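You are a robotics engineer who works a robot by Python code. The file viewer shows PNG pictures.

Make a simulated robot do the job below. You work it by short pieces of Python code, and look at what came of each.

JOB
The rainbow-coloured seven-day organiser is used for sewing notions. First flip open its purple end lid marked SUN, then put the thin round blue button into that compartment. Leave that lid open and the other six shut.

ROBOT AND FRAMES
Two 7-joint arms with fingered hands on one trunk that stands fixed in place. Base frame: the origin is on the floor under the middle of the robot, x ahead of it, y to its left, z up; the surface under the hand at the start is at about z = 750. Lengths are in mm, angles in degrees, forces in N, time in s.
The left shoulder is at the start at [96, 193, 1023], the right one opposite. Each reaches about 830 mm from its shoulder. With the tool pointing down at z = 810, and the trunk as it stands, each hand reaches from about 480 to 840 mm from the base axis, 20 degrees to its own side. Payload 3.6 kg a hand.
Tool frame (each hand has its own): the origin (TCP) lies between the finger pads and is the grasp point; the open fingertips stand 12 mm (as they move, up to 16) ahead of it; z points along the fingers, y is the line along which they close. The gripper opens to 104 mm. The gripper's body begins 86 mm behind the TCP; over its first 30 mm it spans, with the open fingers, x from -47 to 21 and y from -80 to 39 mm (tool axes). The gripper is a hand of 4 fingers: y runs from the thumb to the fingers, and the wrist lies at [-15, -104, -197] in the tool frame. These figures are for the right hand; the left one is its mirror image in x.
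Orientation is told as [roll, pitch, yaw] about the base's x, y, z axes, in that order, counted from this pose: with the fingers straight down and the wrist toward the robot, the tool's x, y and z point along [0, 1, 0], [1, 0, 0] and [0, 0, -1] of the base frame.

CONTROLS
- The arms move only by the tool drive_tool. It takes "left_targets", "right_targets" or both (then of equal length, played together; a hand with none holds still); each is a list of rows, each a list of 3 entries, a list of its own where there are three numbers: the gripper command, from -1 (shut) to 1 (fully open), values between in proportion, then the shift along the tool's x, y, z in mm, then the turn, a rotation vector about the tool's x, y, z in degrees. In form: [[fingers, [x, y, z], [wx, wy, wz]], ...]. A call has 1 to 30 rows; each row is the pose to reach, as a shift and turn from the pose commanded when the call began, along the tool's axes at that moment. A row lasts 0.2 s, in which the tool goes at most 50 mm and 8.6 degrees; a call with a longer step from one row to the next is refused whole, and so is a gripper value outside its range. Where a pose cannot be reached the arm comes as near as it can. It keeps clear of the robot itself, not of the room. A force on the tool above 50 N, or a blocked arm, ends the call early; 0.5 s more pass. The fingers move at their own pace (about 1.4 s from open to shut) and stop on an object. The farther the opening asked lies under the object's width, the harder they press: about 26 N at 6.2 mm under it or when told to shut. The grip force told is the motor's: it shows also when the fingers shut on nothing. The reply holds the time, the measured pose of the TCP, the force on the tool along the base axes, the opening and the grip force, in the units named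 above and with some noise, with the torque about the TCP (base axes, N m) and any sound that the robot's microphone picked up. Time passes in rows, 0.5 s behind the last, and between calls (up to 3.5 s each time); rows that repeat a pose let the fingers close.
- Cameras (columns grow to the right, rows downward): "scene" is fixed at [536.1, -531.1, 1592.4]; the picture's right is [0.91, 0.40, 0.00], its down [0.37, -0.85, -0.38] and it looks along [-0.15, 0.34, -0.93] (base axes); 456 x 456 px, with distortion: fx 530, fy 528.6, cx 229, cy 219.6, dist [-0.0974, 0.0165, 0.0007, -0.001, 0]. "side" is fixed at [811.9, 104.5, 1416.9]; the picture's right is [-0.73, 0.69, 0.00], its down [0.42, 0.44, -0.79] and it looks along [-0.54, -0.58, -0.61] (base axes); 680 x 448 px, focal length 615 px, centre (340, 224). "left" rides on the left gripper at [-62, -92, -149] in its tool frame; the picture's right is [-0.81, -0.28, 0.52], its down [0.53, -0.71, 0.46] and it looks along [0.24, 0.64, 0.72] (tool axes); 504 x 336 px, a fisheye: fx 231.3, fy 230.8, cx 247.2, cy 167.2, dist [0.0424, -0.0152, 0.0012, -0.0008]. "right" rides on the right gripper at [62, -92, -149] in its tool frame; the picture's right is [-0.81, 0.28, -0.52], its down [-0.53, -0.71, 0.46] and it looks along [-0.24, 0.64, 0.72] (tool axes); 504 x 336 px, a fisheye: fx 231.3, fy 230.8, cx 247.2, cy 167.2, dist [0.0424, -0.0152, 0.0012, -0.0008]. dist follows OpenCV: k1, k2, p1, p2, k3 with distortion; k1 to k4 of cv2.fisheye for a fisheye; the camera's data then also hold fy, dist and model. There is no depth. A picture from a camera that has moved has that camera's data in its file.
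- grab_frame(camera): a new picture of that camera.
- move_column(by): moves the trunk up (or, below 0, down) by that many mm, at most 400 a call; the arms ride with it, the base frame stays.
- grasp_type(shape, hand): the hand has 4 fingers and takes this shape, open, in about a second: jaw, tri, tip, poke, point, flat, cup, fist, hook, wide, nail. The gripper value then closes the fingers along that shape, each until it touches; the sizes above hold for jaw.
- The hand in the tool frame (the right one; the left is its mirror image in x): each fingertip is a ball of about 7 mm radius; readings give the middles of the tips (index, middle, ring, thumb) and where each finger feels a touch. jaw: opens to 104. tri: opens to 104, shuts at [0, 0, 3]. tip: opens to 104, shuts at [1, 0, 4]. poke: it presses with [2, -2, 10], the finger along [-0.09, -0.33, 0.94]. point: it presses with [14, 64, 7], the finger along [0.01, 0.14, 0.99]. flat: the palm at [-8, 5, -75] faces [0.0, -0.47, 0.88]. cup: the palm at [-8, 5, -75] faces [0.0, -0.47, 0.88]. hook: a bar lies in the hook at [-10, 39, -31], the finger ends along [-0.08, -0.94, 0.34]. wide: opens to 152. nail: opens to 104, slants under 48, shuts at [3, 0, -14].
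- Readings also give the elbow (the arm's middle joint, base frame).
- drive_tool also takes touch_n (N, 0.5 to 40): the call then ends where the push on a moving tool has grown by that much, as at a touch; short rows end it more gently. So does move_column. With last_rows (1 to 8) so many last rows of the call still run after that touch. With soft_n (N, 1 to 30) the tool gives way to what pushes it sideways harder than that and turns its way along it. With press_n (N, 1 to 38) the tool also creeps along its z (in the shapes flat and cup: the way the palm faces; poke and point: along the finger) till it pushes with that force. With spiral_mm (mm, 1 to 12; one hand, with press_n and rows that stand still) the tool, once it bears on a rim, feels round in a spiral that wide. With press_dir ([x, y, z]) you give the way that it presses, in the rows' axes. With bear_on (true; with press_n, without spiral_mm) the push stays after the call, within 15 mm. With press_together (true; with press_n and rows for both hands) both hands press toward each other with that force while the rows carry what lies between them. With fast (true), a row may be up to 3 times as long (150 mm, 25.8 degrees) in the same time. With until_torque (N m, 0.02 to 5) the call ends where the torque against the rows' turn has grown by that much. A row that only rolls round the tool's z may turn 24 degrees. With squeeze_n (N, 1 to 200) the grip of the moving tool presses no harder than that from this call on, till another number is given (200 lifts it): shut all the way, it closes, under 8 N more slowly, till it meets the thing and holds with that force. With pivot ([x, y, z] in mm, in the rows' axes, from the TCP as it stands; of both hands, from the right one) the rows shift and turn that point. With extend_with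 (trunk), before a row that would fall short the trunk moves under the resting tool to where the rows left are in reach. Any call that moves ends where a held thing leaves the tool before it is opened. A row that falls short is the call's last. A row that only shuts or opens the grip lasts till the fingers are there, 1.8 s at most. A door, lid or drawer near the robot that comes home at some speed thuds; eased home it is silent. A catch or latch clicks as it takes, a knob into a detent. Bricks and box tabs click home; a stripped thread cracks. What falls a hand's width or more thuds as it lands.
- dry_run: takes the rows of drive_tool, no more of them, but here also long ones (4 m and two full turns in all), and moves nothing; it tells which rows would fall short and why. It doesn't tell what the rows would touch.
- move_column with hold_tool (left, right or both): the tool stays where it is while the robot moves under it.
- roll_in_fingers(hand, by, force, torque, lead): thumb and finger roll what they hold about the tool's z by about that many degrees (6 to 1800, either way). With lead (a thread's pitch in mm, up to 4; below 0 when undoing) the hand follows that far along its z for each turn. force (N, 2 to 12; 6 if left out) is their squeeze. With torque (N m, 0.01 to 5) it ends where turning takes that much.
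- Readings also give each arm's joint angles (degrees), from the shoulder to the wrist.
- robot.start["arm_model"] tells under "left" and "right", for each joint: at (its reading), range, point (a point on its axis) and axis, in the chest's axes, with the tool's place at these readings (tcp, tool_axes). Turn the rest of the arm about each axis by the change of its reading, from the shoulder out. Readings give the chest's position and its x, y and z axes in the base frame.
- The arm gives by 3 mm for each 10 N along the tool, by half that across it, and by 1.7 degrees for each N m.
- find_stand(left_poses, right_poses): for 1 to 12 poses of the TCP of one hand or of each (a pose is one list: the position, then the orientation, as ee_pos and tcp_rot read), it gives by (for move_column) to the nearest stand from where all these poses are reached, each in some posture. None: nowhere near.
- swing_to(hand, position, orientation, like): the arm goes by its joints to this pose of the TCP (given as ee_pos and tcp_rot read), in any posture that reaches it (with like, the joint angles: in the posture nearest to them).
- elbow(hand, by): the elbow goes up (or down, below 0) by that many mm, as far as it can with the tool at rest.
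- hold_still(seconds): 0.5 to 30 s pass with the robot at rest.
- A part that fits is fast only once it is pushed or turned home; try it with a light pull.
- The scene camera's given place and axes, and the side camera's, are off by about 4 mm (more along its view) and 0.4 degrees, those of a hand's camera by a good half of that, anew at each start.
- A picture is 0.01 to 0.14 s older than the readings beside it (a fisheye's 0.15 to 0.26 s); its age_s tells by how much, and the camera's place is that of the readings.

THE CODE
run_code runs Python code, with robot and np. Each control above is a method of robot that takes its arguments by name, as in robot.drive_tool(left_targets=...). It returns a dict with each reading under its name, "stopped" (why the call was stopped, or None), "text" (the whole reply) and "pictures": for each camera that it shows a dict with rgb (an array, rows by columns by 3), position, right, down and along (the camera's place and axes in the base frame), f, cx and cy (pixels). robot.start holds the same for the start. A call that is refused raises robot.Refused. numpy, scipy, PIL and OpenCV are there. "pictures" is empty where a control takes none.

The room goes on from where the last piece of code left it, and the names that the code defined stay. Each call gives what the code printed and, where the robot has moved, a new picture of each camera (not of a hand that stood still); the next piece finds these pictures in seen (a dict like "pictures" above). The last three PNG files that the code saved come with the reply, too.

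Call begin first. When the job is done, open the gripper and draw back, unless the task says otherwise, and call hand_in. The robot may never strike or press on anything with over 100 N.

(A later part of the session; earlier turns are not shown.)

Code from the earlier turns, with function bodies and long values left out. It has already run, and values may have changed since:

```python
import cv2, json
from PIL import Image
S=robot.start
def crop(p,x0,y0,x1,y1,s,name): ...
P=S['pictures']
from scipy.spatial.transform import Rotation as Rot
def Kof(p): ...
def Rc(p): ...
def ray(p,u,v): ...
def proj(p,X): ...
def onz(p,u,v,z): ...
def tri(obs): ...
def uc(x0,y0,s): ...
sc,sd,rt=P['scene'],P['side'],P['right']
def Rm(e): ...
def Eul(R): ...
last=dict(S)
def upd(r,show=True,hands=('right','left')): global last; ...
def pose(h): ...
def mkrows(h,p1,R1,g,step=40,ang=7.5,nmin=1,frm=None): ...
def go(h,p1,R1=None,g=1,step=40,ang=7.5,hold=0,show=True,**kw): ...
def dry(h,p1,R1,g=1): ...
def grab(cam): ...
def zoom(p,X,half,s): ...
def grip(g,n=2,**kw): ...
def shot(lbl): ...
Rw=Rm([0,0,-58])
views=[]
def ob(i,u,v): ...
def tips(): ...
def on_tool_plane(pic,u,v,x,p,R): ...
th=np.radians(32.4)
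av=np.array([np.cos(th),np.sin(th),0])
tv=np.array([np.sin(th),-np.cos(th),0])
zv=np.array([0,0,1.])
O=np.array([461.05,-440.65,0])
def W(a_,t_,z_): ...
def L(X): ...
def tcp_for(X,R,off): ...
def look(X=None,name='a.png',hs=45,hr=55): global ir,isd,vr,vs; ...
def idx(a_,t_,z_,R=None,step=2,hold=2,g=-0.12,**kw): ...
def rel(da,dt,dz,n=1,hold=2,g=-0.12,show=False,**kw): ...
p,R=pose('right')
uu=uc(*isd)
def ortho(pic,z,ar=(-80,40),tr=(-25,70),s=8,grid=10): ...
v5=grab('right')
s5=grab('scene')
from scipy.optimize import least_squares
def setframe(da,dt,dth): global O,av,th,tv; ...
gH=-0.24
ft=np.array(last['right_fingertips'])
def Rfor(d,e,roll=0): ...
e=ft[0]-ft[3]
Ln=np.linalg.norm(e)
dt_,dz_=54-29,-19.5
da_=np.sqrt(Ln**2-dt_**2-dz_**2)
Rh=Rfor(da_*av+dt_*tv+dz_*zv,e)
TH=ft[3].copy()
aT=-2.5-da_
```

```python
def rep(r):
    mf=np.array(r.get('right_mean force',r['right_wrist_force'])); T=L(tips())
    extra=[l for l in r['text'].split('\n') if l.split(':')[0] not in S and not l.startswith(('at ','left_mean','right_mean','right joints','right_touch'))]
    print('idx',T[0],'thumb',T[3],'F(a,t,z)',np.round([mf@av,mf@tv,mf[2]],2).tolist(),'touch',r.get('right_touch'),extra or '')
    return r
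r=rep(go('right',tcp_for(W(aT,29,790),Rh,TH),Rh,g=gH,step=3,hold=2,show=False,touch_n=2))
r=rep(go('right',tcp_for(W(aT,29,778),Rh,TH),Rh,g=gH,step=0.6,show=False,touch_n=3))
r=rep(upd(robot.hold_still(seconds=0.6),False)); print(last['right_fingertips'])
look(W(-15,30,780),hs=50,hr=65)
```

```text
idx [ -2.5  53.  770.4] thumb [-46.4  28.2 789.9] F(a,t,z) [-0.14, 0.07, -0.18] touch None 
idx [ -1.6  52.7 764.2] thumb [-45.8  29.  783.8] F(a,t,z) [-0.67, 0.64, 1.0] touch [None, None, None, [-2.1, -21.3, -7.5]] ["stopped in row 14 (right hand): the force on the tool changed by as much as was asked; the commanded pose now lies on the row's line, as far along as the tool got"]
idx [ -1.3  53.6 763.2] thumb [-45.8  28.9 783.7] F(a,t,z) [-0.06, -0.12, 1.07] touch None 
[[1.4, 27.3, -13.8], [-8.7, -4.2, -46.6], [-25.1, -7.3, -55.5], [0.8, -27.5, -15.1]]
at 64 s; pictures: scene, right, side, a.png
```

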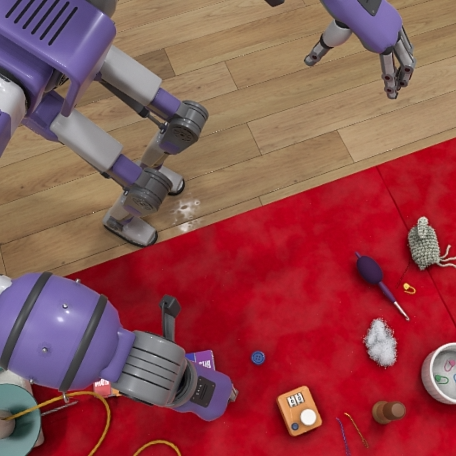

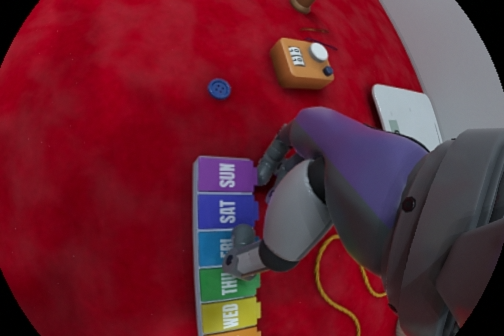

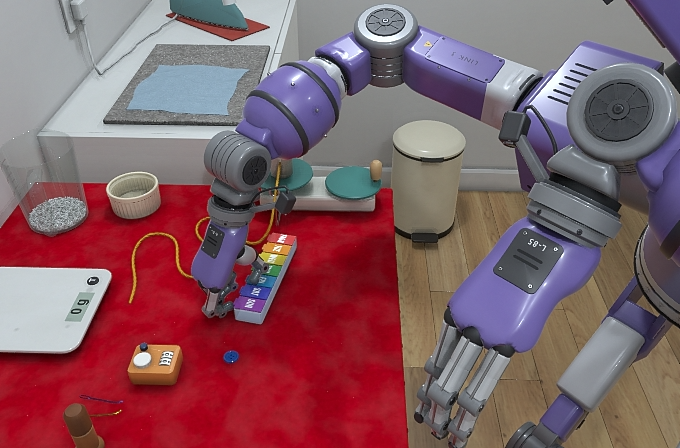

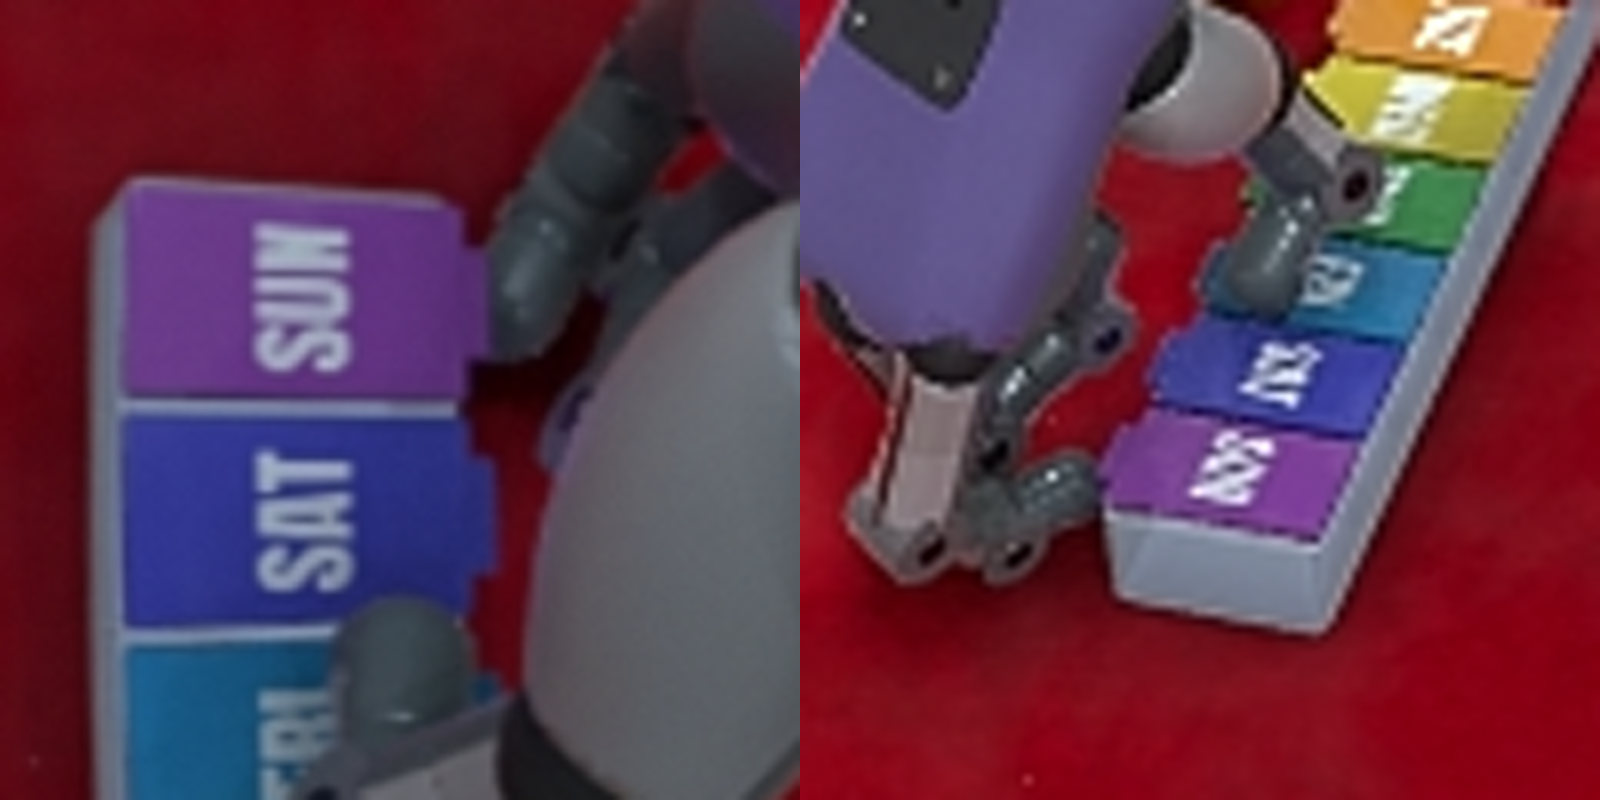

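```python
PIV=np.array([-2.1,-21.3,-7.5])
def lever(dyaw,dup,n=4,hold=3,press=6,g=None,shift=(0,0,0),**kw):
    p,R=pose('right')
    e=Eul(R); R1=Rm([e[0],e[1]-dup,e[2]+dyaw])
    w=Rot.from_matrix(R.T@R1).as_rotvec(degrees=True); d=R.T@(shift[0]*av+shift[1]*tv+shift[2]*zv)
    g=gH if g is None else g
    rows=[[float(g),(d*(i+1)/n).tolist(),(w*(i+1)/n).tolist()] for i in range(n)]; rows+=[rows[-1]]*hold
    if press: kw.update(press_n=press,press_dir=(R.T@-zv).tolist())
    return rep(upd(robot.drive_tool(right_targets=rows,pivot=PIV.tolist(),**kw),False))
lever(0,0,n=1,hold=5); print(last['right_fingertips'])
lever(4,0); 
look(W(-15,30,780),hs=50,hr=65)
```

```text
idx [ -0.4  55.1 763.8] thumb [-44.8  30.3 784.3] F(a,t,z) [-1.41, -0.55, 5.54] touch [None, None, None, [-1.9, -22.4, -6.9]] 
[[1.4, 27.3, -13.8], [-8.7, -4.2, -46.6], [-25.1, -7.3, -55.5], [0.8, -27.5, -15.1]]
idx [  0.7  52.9 764.1] thumb [-45.5  30.  784.5] F(a,t,z) [-1.74, 0.16, 5.96] touch [None, None, None, [-0.8, -21.4, -7.0]]
at 67 s; pictures: scene, right, side, a.png
```

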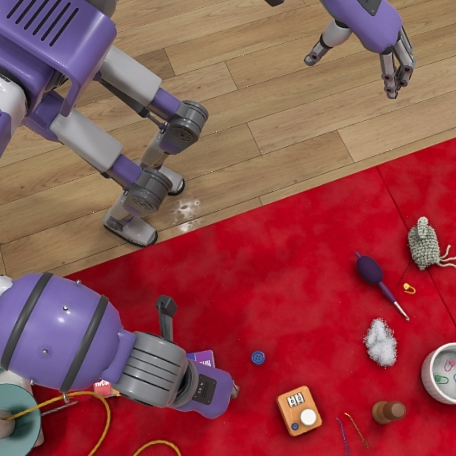

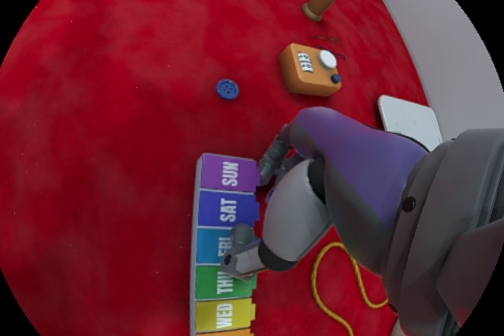

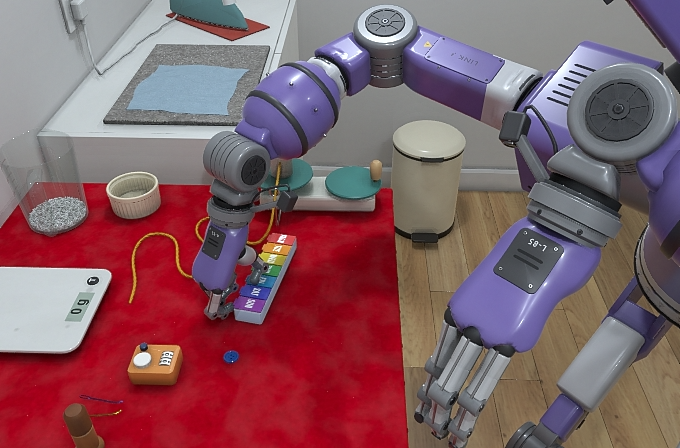

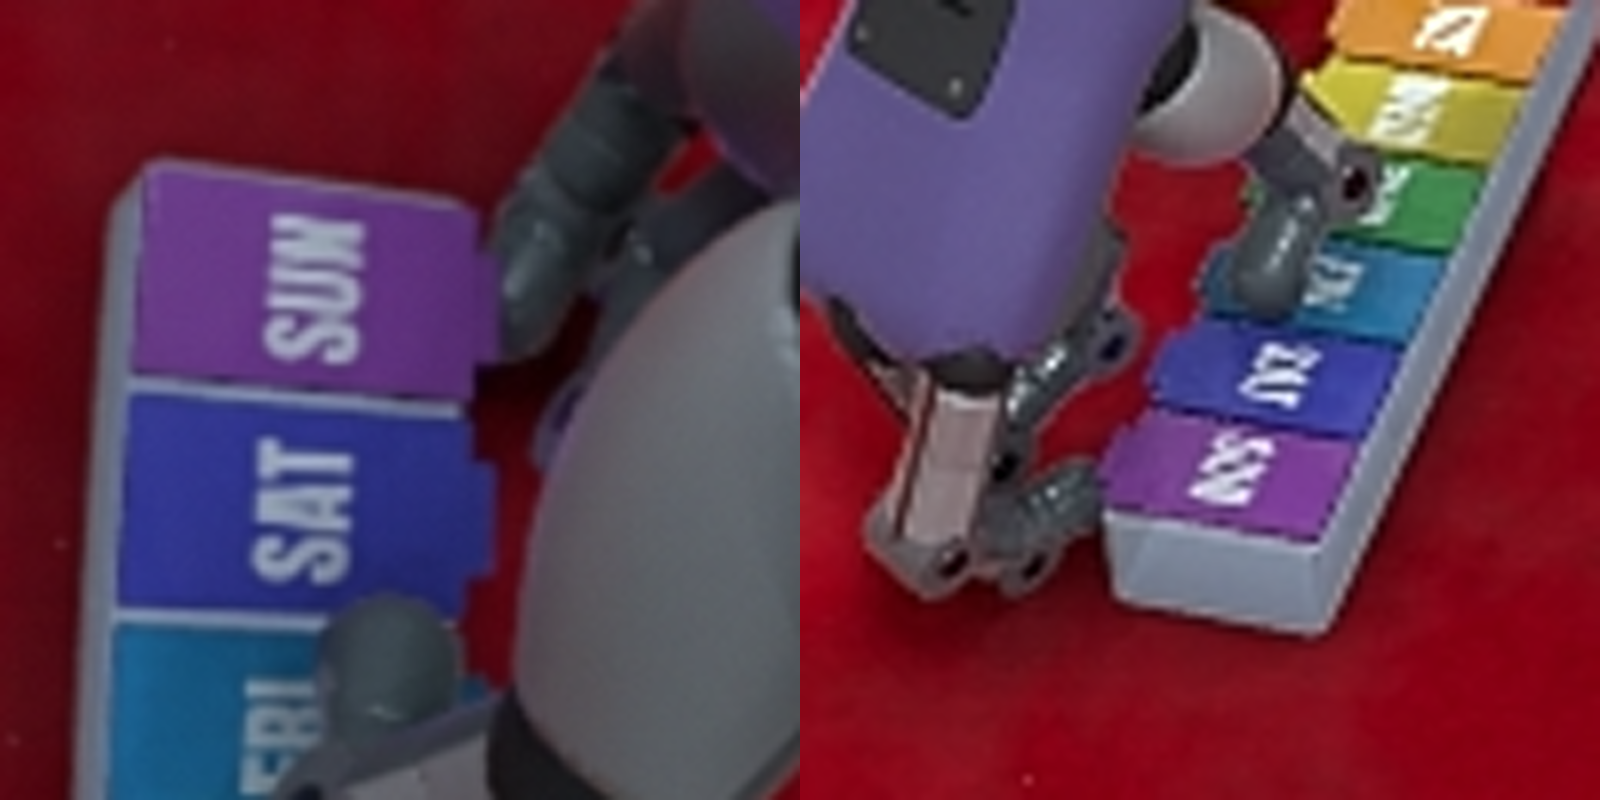

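```python
for i in range(3):
    r=lever(2.5,0,n=3)
    tc=r.get('right_touch')
    if (tc and tc[0] is not None) or L(tips())[0][1]<48.0: break
print(last['right_fingertips'],last['right_tcp_rot'],last['right_wrist_torque'])
look(W(-15,30,780),hs=50,hr=65)
```

```text
idx [  1.1  50.3 764.9] thumb [-45.3  28.5 785.1] F(a,t,z) [-2.04, 1.04, 6.29] touch [None, None, None, [-0.5, -22.2, -7.9]] 
idx [  2.2  48.9 763.2] thumb [-45.1  29.  783.4] F(a,t,z) [-0.41, 1.53, 6.32] touch [[6.9, 25.1, -12.6], None, None, [0.3, -21.8, -7.7]] 
[[1.4, 27.3, -13.8], [-8.7, -4.2, -46.6], [-25.1, -7.3, -55.5], [3.0, -27.8, -15.0]] [0.1, 20.2, 12.8] [-0.02, 0.14, -0.07]
at 70 s; pictures: scene, right, side, a.png
```

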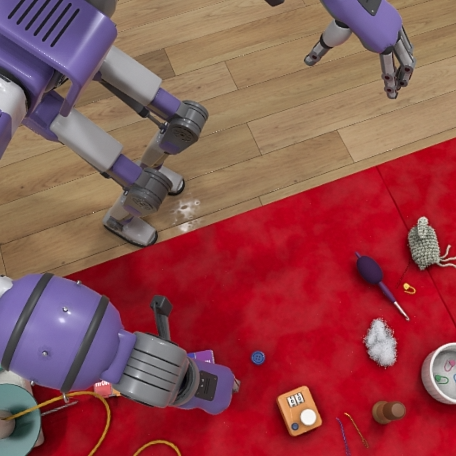

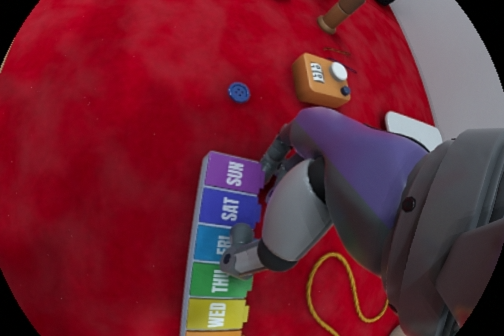

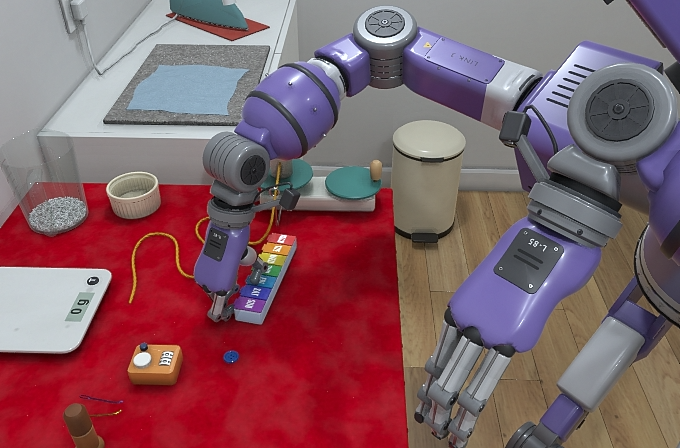

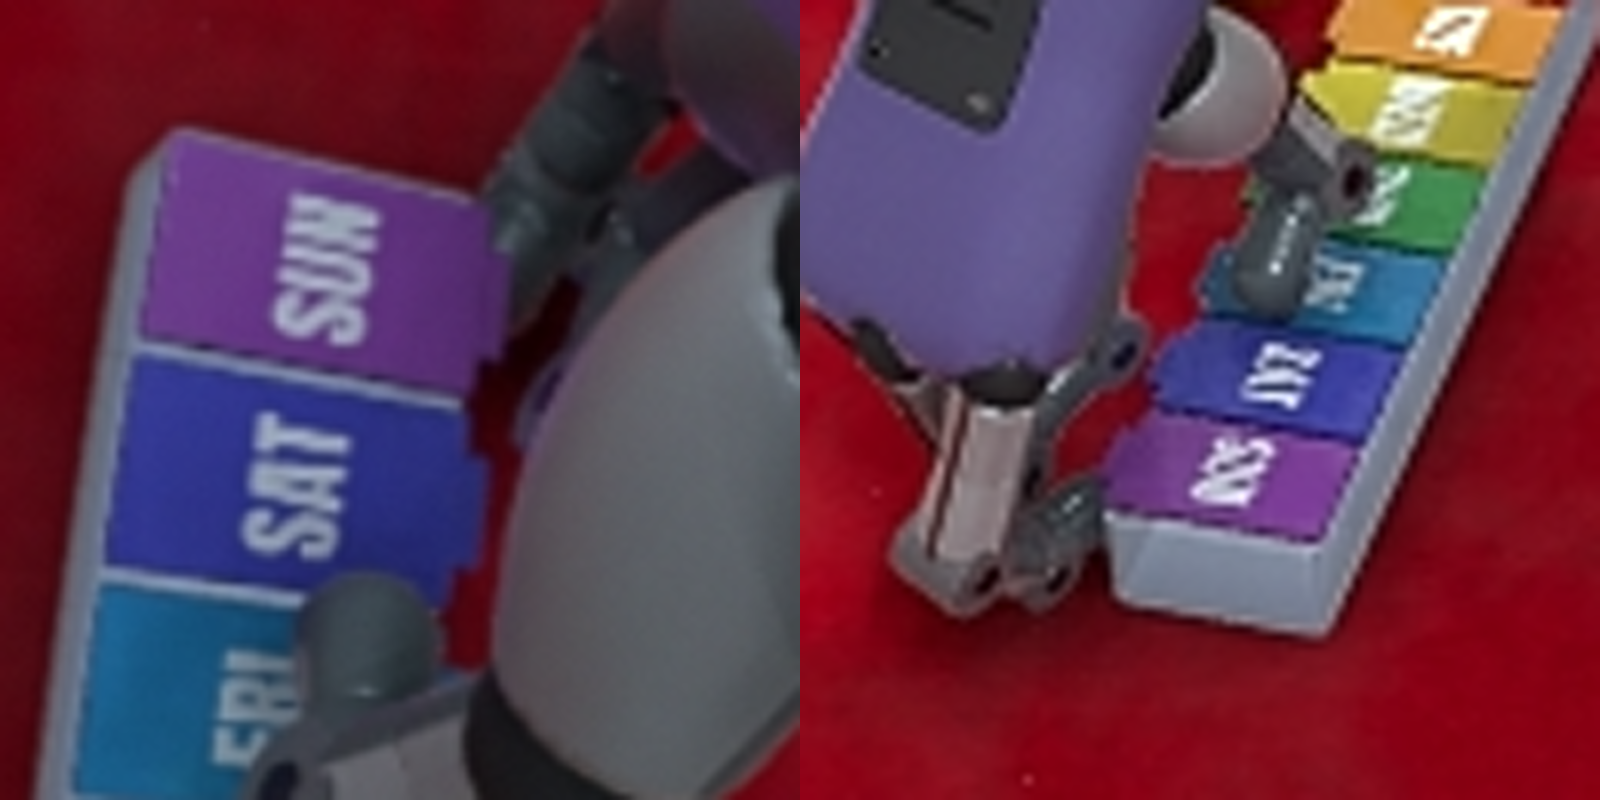

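```python
for i in range(3):
    r=lever(0.4,3.5,n=4,press=6)
    print('   ',last['right_fingertips'][0],last['right_fingertips'][3],last['right_wrist_torque'])
look(W(-15,30,780),hs=50,hr=65)
```

```text
idx [  2.6  48.9 768.4] thumb [-45.9  29.2 785.7] F(a,t,z) [0.86, 0.28, 6.02] touch [[5.2, 25.1, -13.8], None, None, [-0.4, -21.5, -6.8]] 
    [1.4, 27.3, -13.8] [3.0, -27.8, -15.0] [-0.09, 0.19, -0.08]
idx [  3.   46.4 771.3] thumb [-46.1  27.7 785.7] F(a,t,z) [0.38, 0.55, 6.59] touch [[4.4, 24.8, -16.0], None, None, [-1.0, -22.3, -7.7]] 
    [2.3, 26.7, -13.3] [3.0, -27.8, -15.0] [-0.13, 0.25, -0.09]
idx [  2.5  47.4 772.9] thumb [-47.5  26.8 784. ] F(a,t,z) [0.02, 0.28, 7.44] touch [[6.0, 24.7, -11.5], None, None, [-0.8, -22.1, -7.0]] 
    [0.4, 27.3, -13.2] [3.0, -27.8, -15.0] [-0.04, 0.08, -0.07]
at 76 s; pictures: scene, right, side, a.png
```

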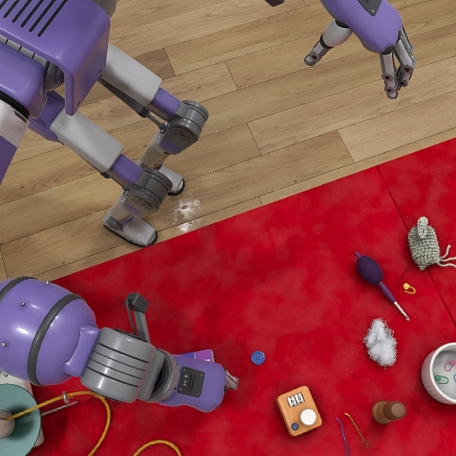

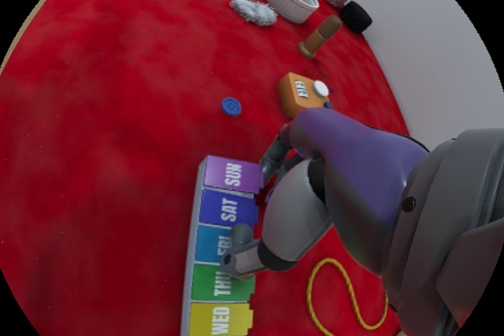

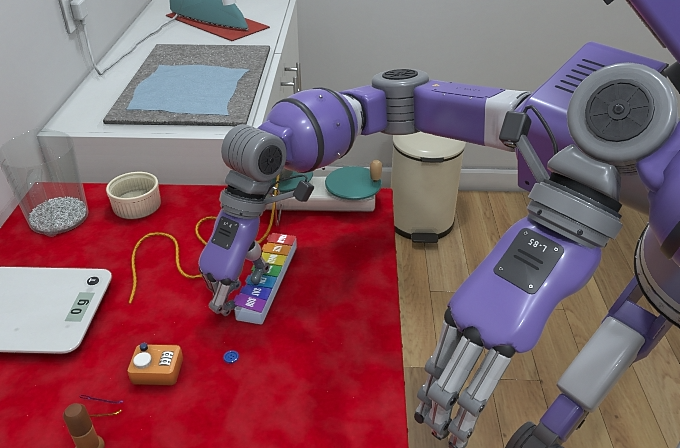

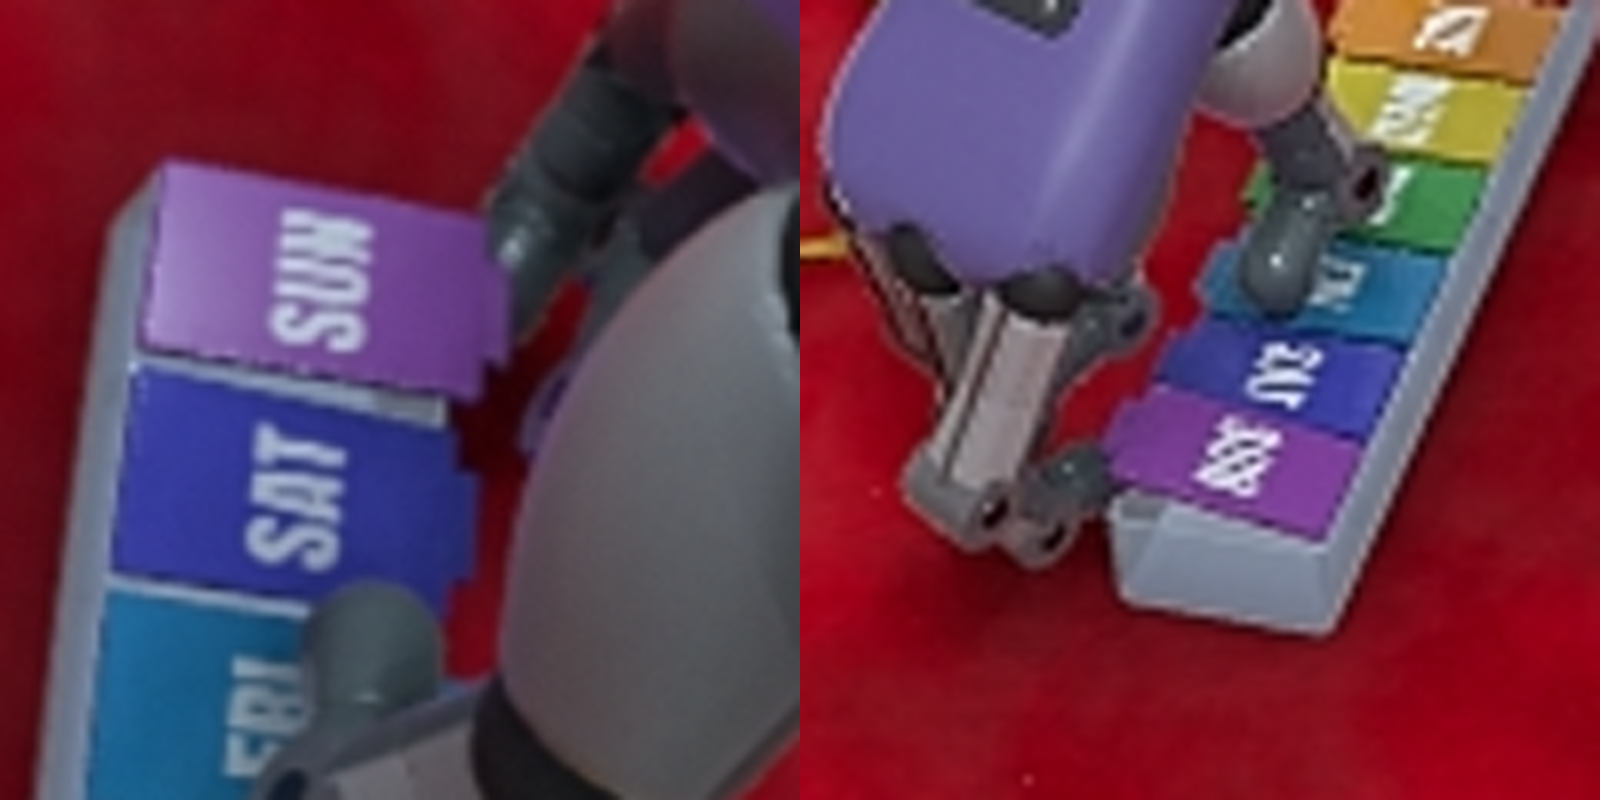

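```python
p,R=pose('right'); wr=p+R@np.array([-15,-104,-197]); el=np.array(last['right_elbow'])
print('elbow',el,'wrist',wr,last['right_joint angles'],last['chest position'])
crop(P['side'],230,110,400,250,5,'a.png'); crop(P['scene'],0,290,130,456,5,'b.png')
print('spool top',tri([(sc,3,423),(sd,279,135)]))
for z in (850,875,900): print(z,onz(sd,279,135,z),onz(sc,3,423,z))
print('knob',onz(sd,376,162,830))
```

```text
elbow [ 108.4 -501.9  964.6] wrist [ 394.8 -513.3  976.2] [19.3, 78.4, 20.6, 97.2, 84.9, -67.3, -11.9] [80.0, 0.2, 1032.6]
spool top (array([ 267. , -636.4,  900.7]), array([8.8, 8.8]))
850 [ 202.7 -708.1  850. ] [ 256.2 -648.1  850. ]
875 [ 229.6 -672.3  875. ] [ 265.6 -644.2  875. ]
900 [ 256.4 -636.4  900. ] [ 275.  -640.2  900. ]
knob [ 115.8 -540.2  830. ]
at 76 s; pictures: a.png, b.png
```

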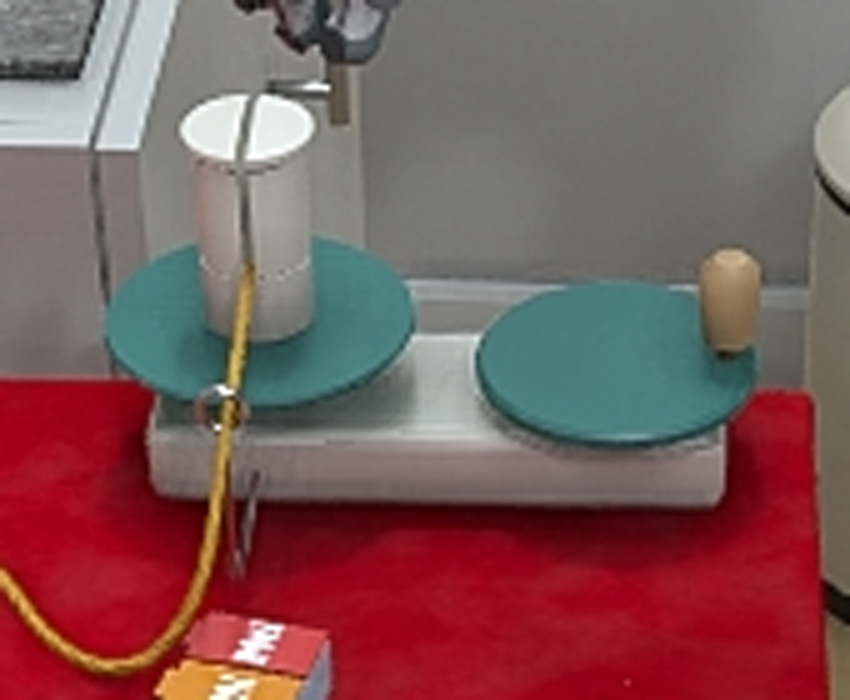

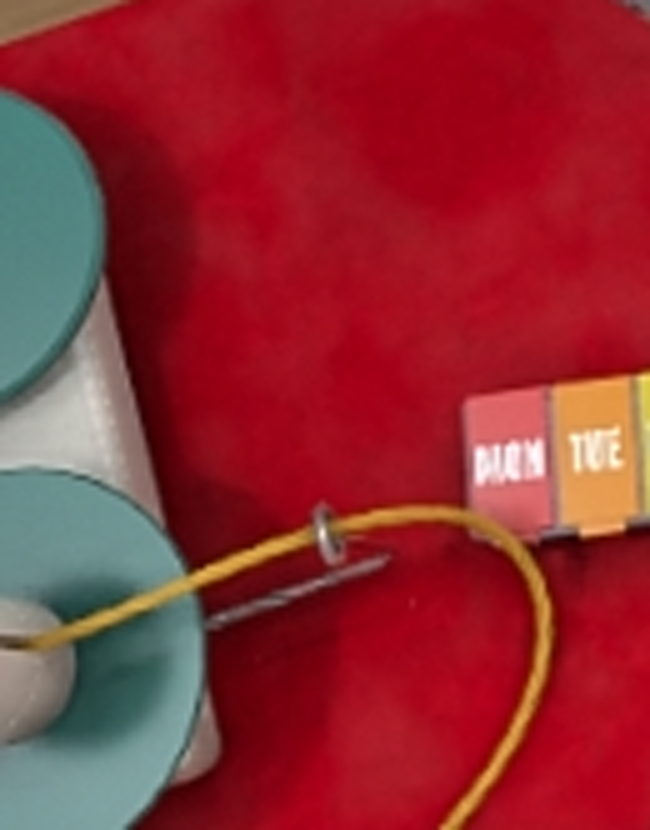

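```python
for i in range(3):
    r=lever(0.8,3.5,n=2,hold=1,press=5)
    print('   elbow',last['right_elbow'],last['right_tcp_rot'])
    if last['right_elbow'][2]<940: break
look(W(-15,30,780),hs=50,hr=65)
```

```text
idx [  2.9  45.5 778. ] thumb [-47.6  26.9 785. ] F(a,t,z) [-0.58, -0.03, 5.7] touch [[4.5, 23.0, -8.4], None, None, [-1.3, -21.6, -7.5]] 
   elbow [99.6, -497.0, 940.1] [0.2, 6.2, 15.0]
idx [  2.9  46.9 777.8] thumb [-48.4  28.9 783.5] F(a,t,z) [-0.22, -0.39, 6.6] touch [[5.5, 24.3, -6.1], None, None, [-1.4, -22.0, -7.4]] 
   elbow [89.2, -490.3, 929.4] [0.1, 2.8, 15.6]
at 78 s; pictures: scene, right, side, a.png
```

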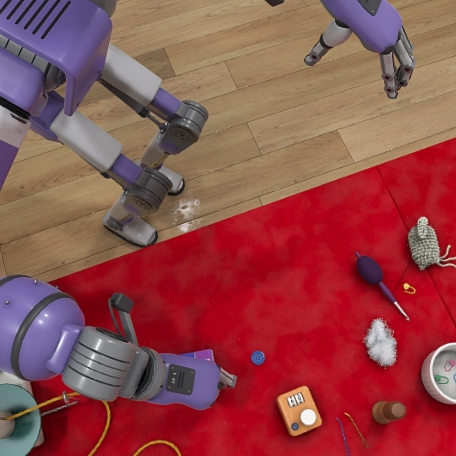

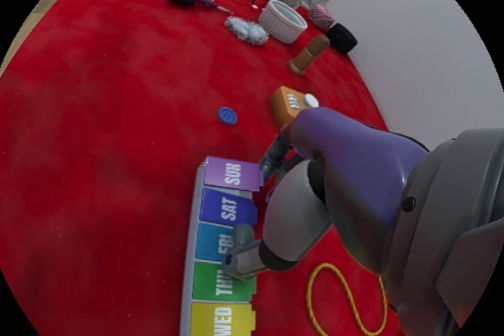

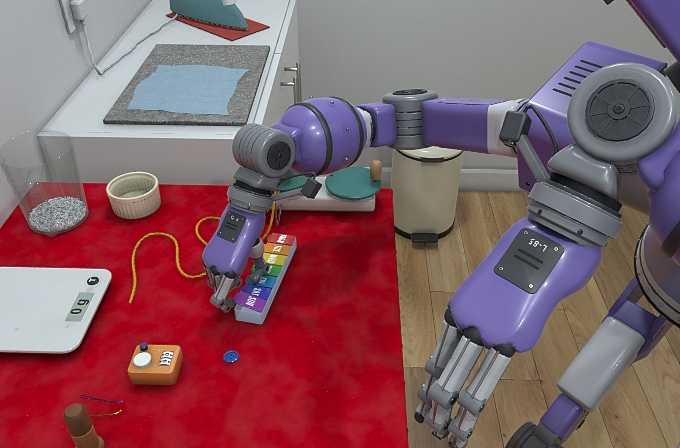

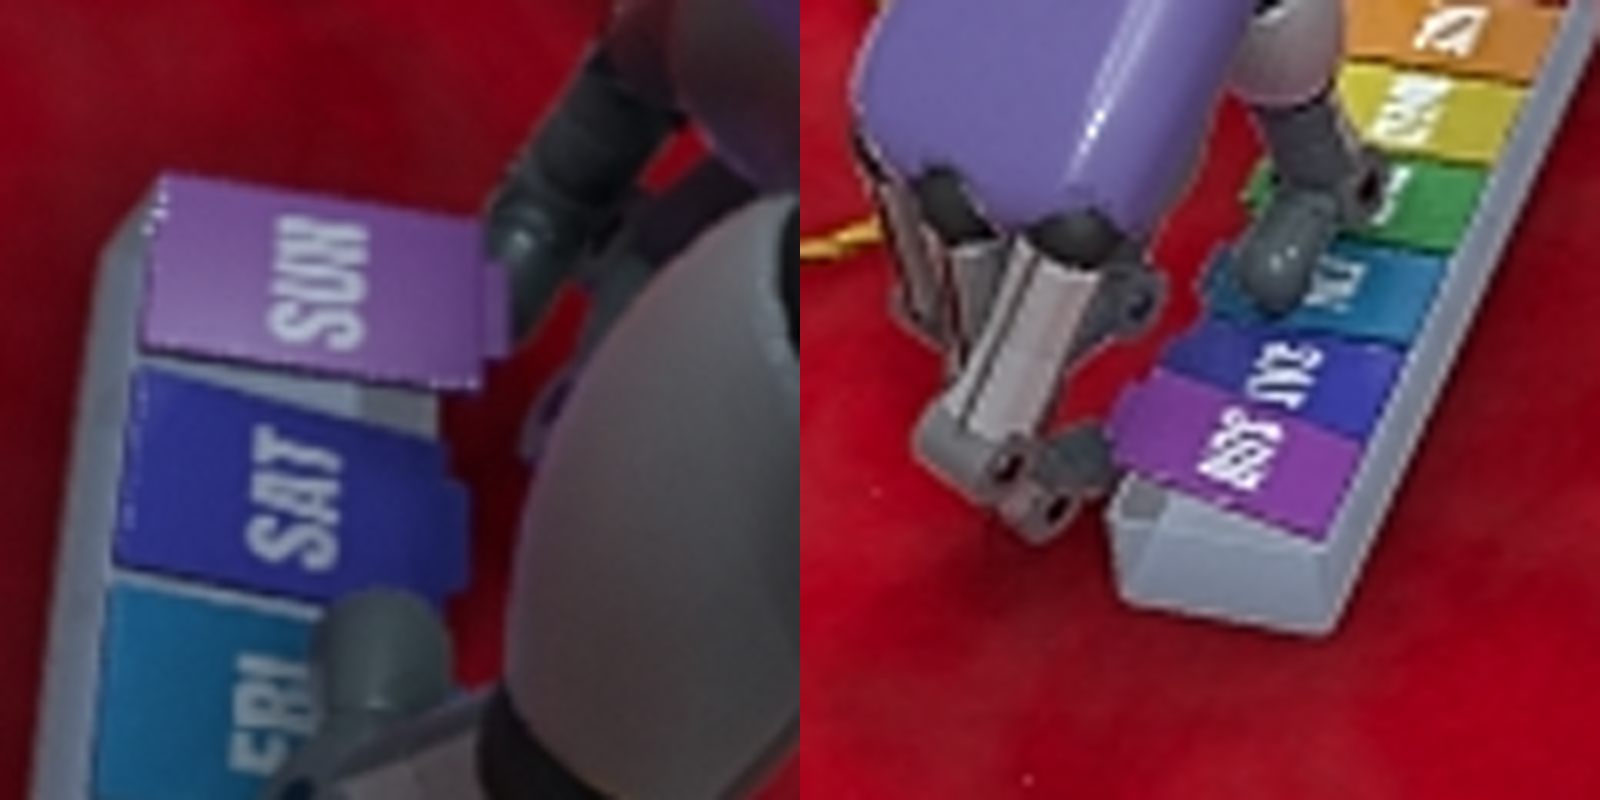

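```python
def mv(da,dt,dz,n=3,hold=1,g=None,**kw):
    g=gH if g is None else g
    p,R=pose('right'); d=R.T@(da*av+dt*tv+dz*zv)
    rows=[[float(g),(d*(i+1)/n).tolist(),[0,0,0]] for i in range(n)]; rows+=[rows[-1]]*hold
    return rep(upd(robot.drive_tool(right_targets=rows,**kw),False))
mv(0,0,3.5,n=3); print(last['right_elbow'])
mv(0,-1,3.5,n=3); print(last['right_elbow'])
look(W(-15,30,780),hs=50,hr=65)
```

```text
idx [  3.5  45.3 780. ] thumb [-48.3  27.4 783.3] F(a,t,z) [0.39, 0.5, 1.3] touch [None, None, None, [-1.9, -22.7, -7.2]] 
[88.1, -491.1, 924.8]
idx [  3.5  45.2 785.1] thumb [-49.   28.  788.3] F(a,t,z) [0.61, 0.17, 0.0] touch None 
[85.6, -491.7, 928.8]
at 79 s; pictures: scene, right, side, a.png
```

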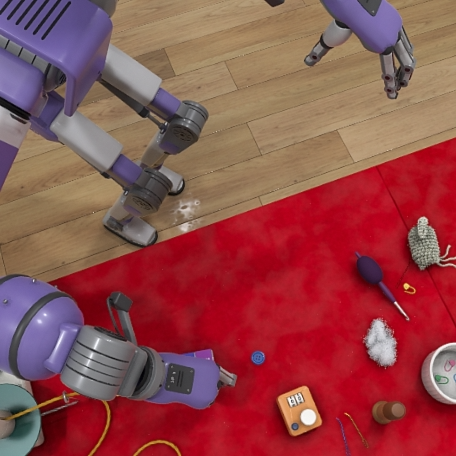

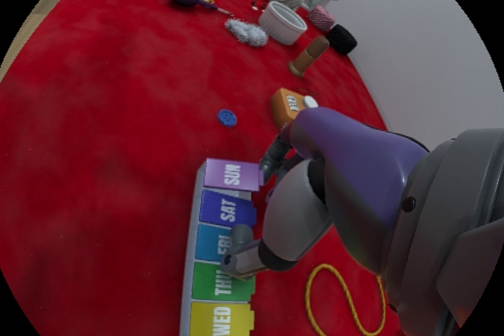

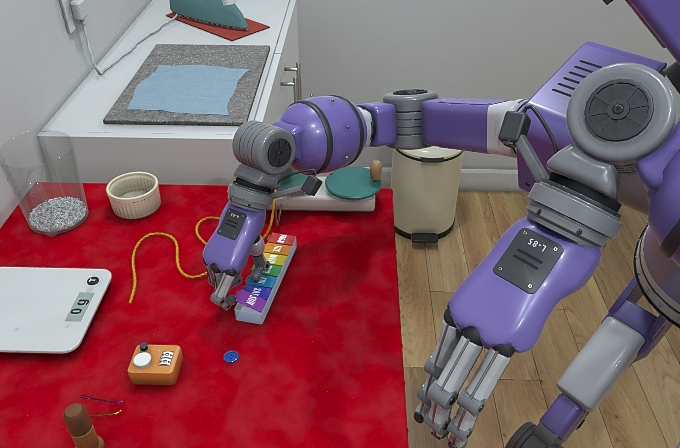

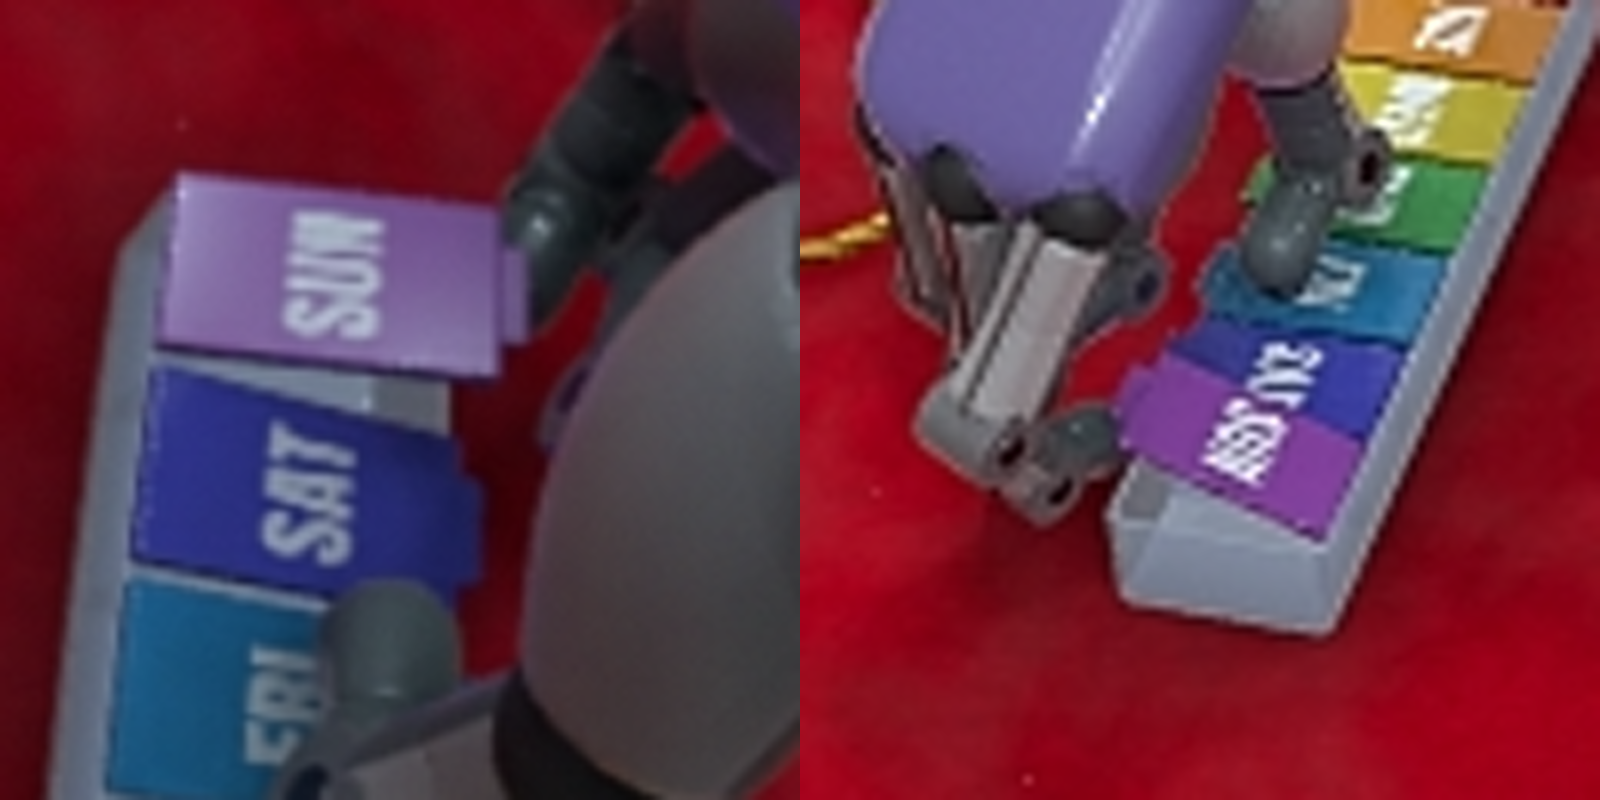

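```python
HZ=774.0
def arc(phis,rs,hold=1,a_=None):
    p,R=pose('right'); c=L(tips())[0]; rows=[]
    for ph,r_ in zip(phis,rs):
        tt=r_*np.cos(np.radians(ph)); zz=HZ+r_*np.sin(np.radians(ph))
        da=0 if a_ is None else (a_-c[0])*(len(rows)+1)/len(phis)
        d=R.T@(da*av+(tt-c[1])*tv+(zz-c[2])*zv); rows.append([float(gH),d.tolist(),[0,0,0]])
    rows+=[rows[-1]]*hold
    return rep(upd(robot.drive_tool(right_targets=rows,touch_n=3),False))
arc(np.linspace(16,48,12),np.linspace(46,42.5,12),a_=2)
print(last['right_elbow'])
look(W(-15,25,785),hs=50,hr=65)
```

```text
idx [  1.2  28.9 805.2] thumb [-51.3  11.5 808.2] F(a,t,z) [-1.33, 0.19, 0.3] touch None 
[81.1, -492.5, 923.5]
at 82 s; pictures: scene, right, side, a.png
```

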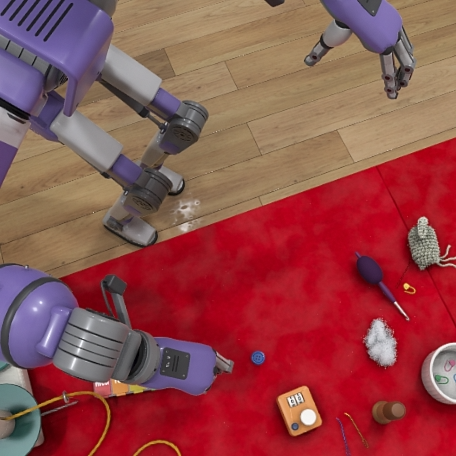

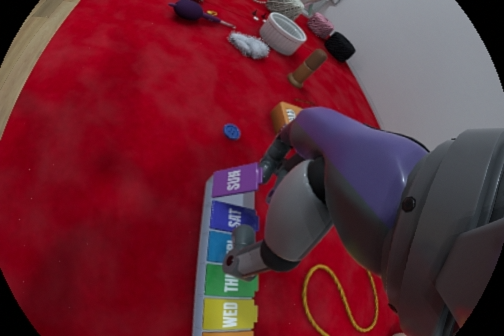

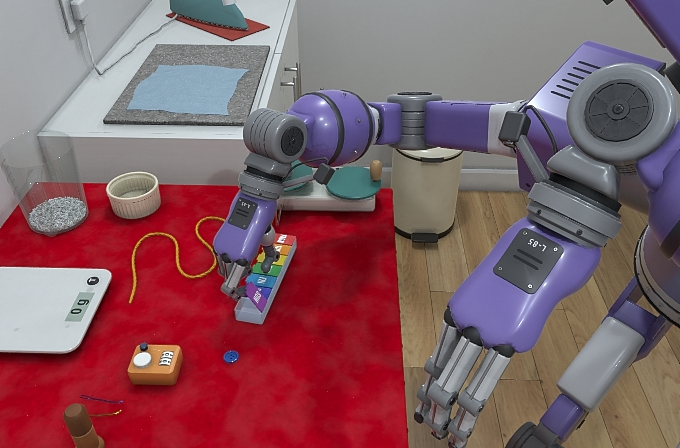

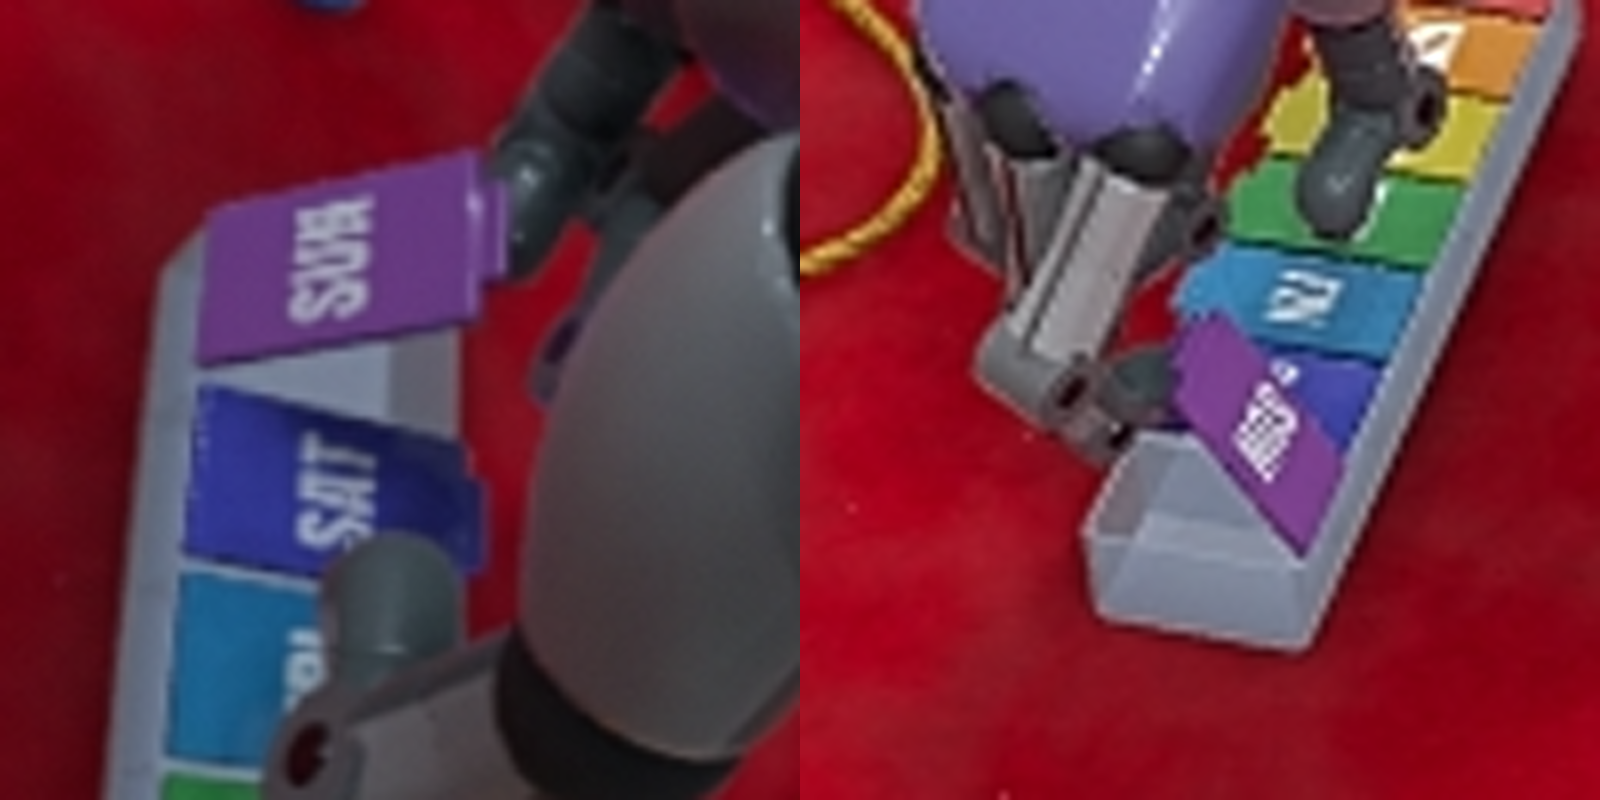

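```python
rep(upd(robot.elbow(hand='right',by=80),False)); print(last['right_elbow'])
arc(np.linspace(51,87,12),np.linspace(42.5,42,12))
print(last['right_elbow'])
look(W(-10,15,785),hs=50,hr=65)
```

```text
idx [  1.4  28.8 805.2] thumb [-51.1  11.5 808.4] F(a,t,z) [-0.06, 0.44, -0.2] touch None 
[73.9, -504.4, 998.5]
idx [  2.6   3.1 816.1] thumb [-49.9 -14.3 819.3] F(a,t,z) [-0.14, -0.69, 0.5] touch None 
[60.6, -503.4, 991.6]
at 87 s; pictures: scene, right, side, a.png
```

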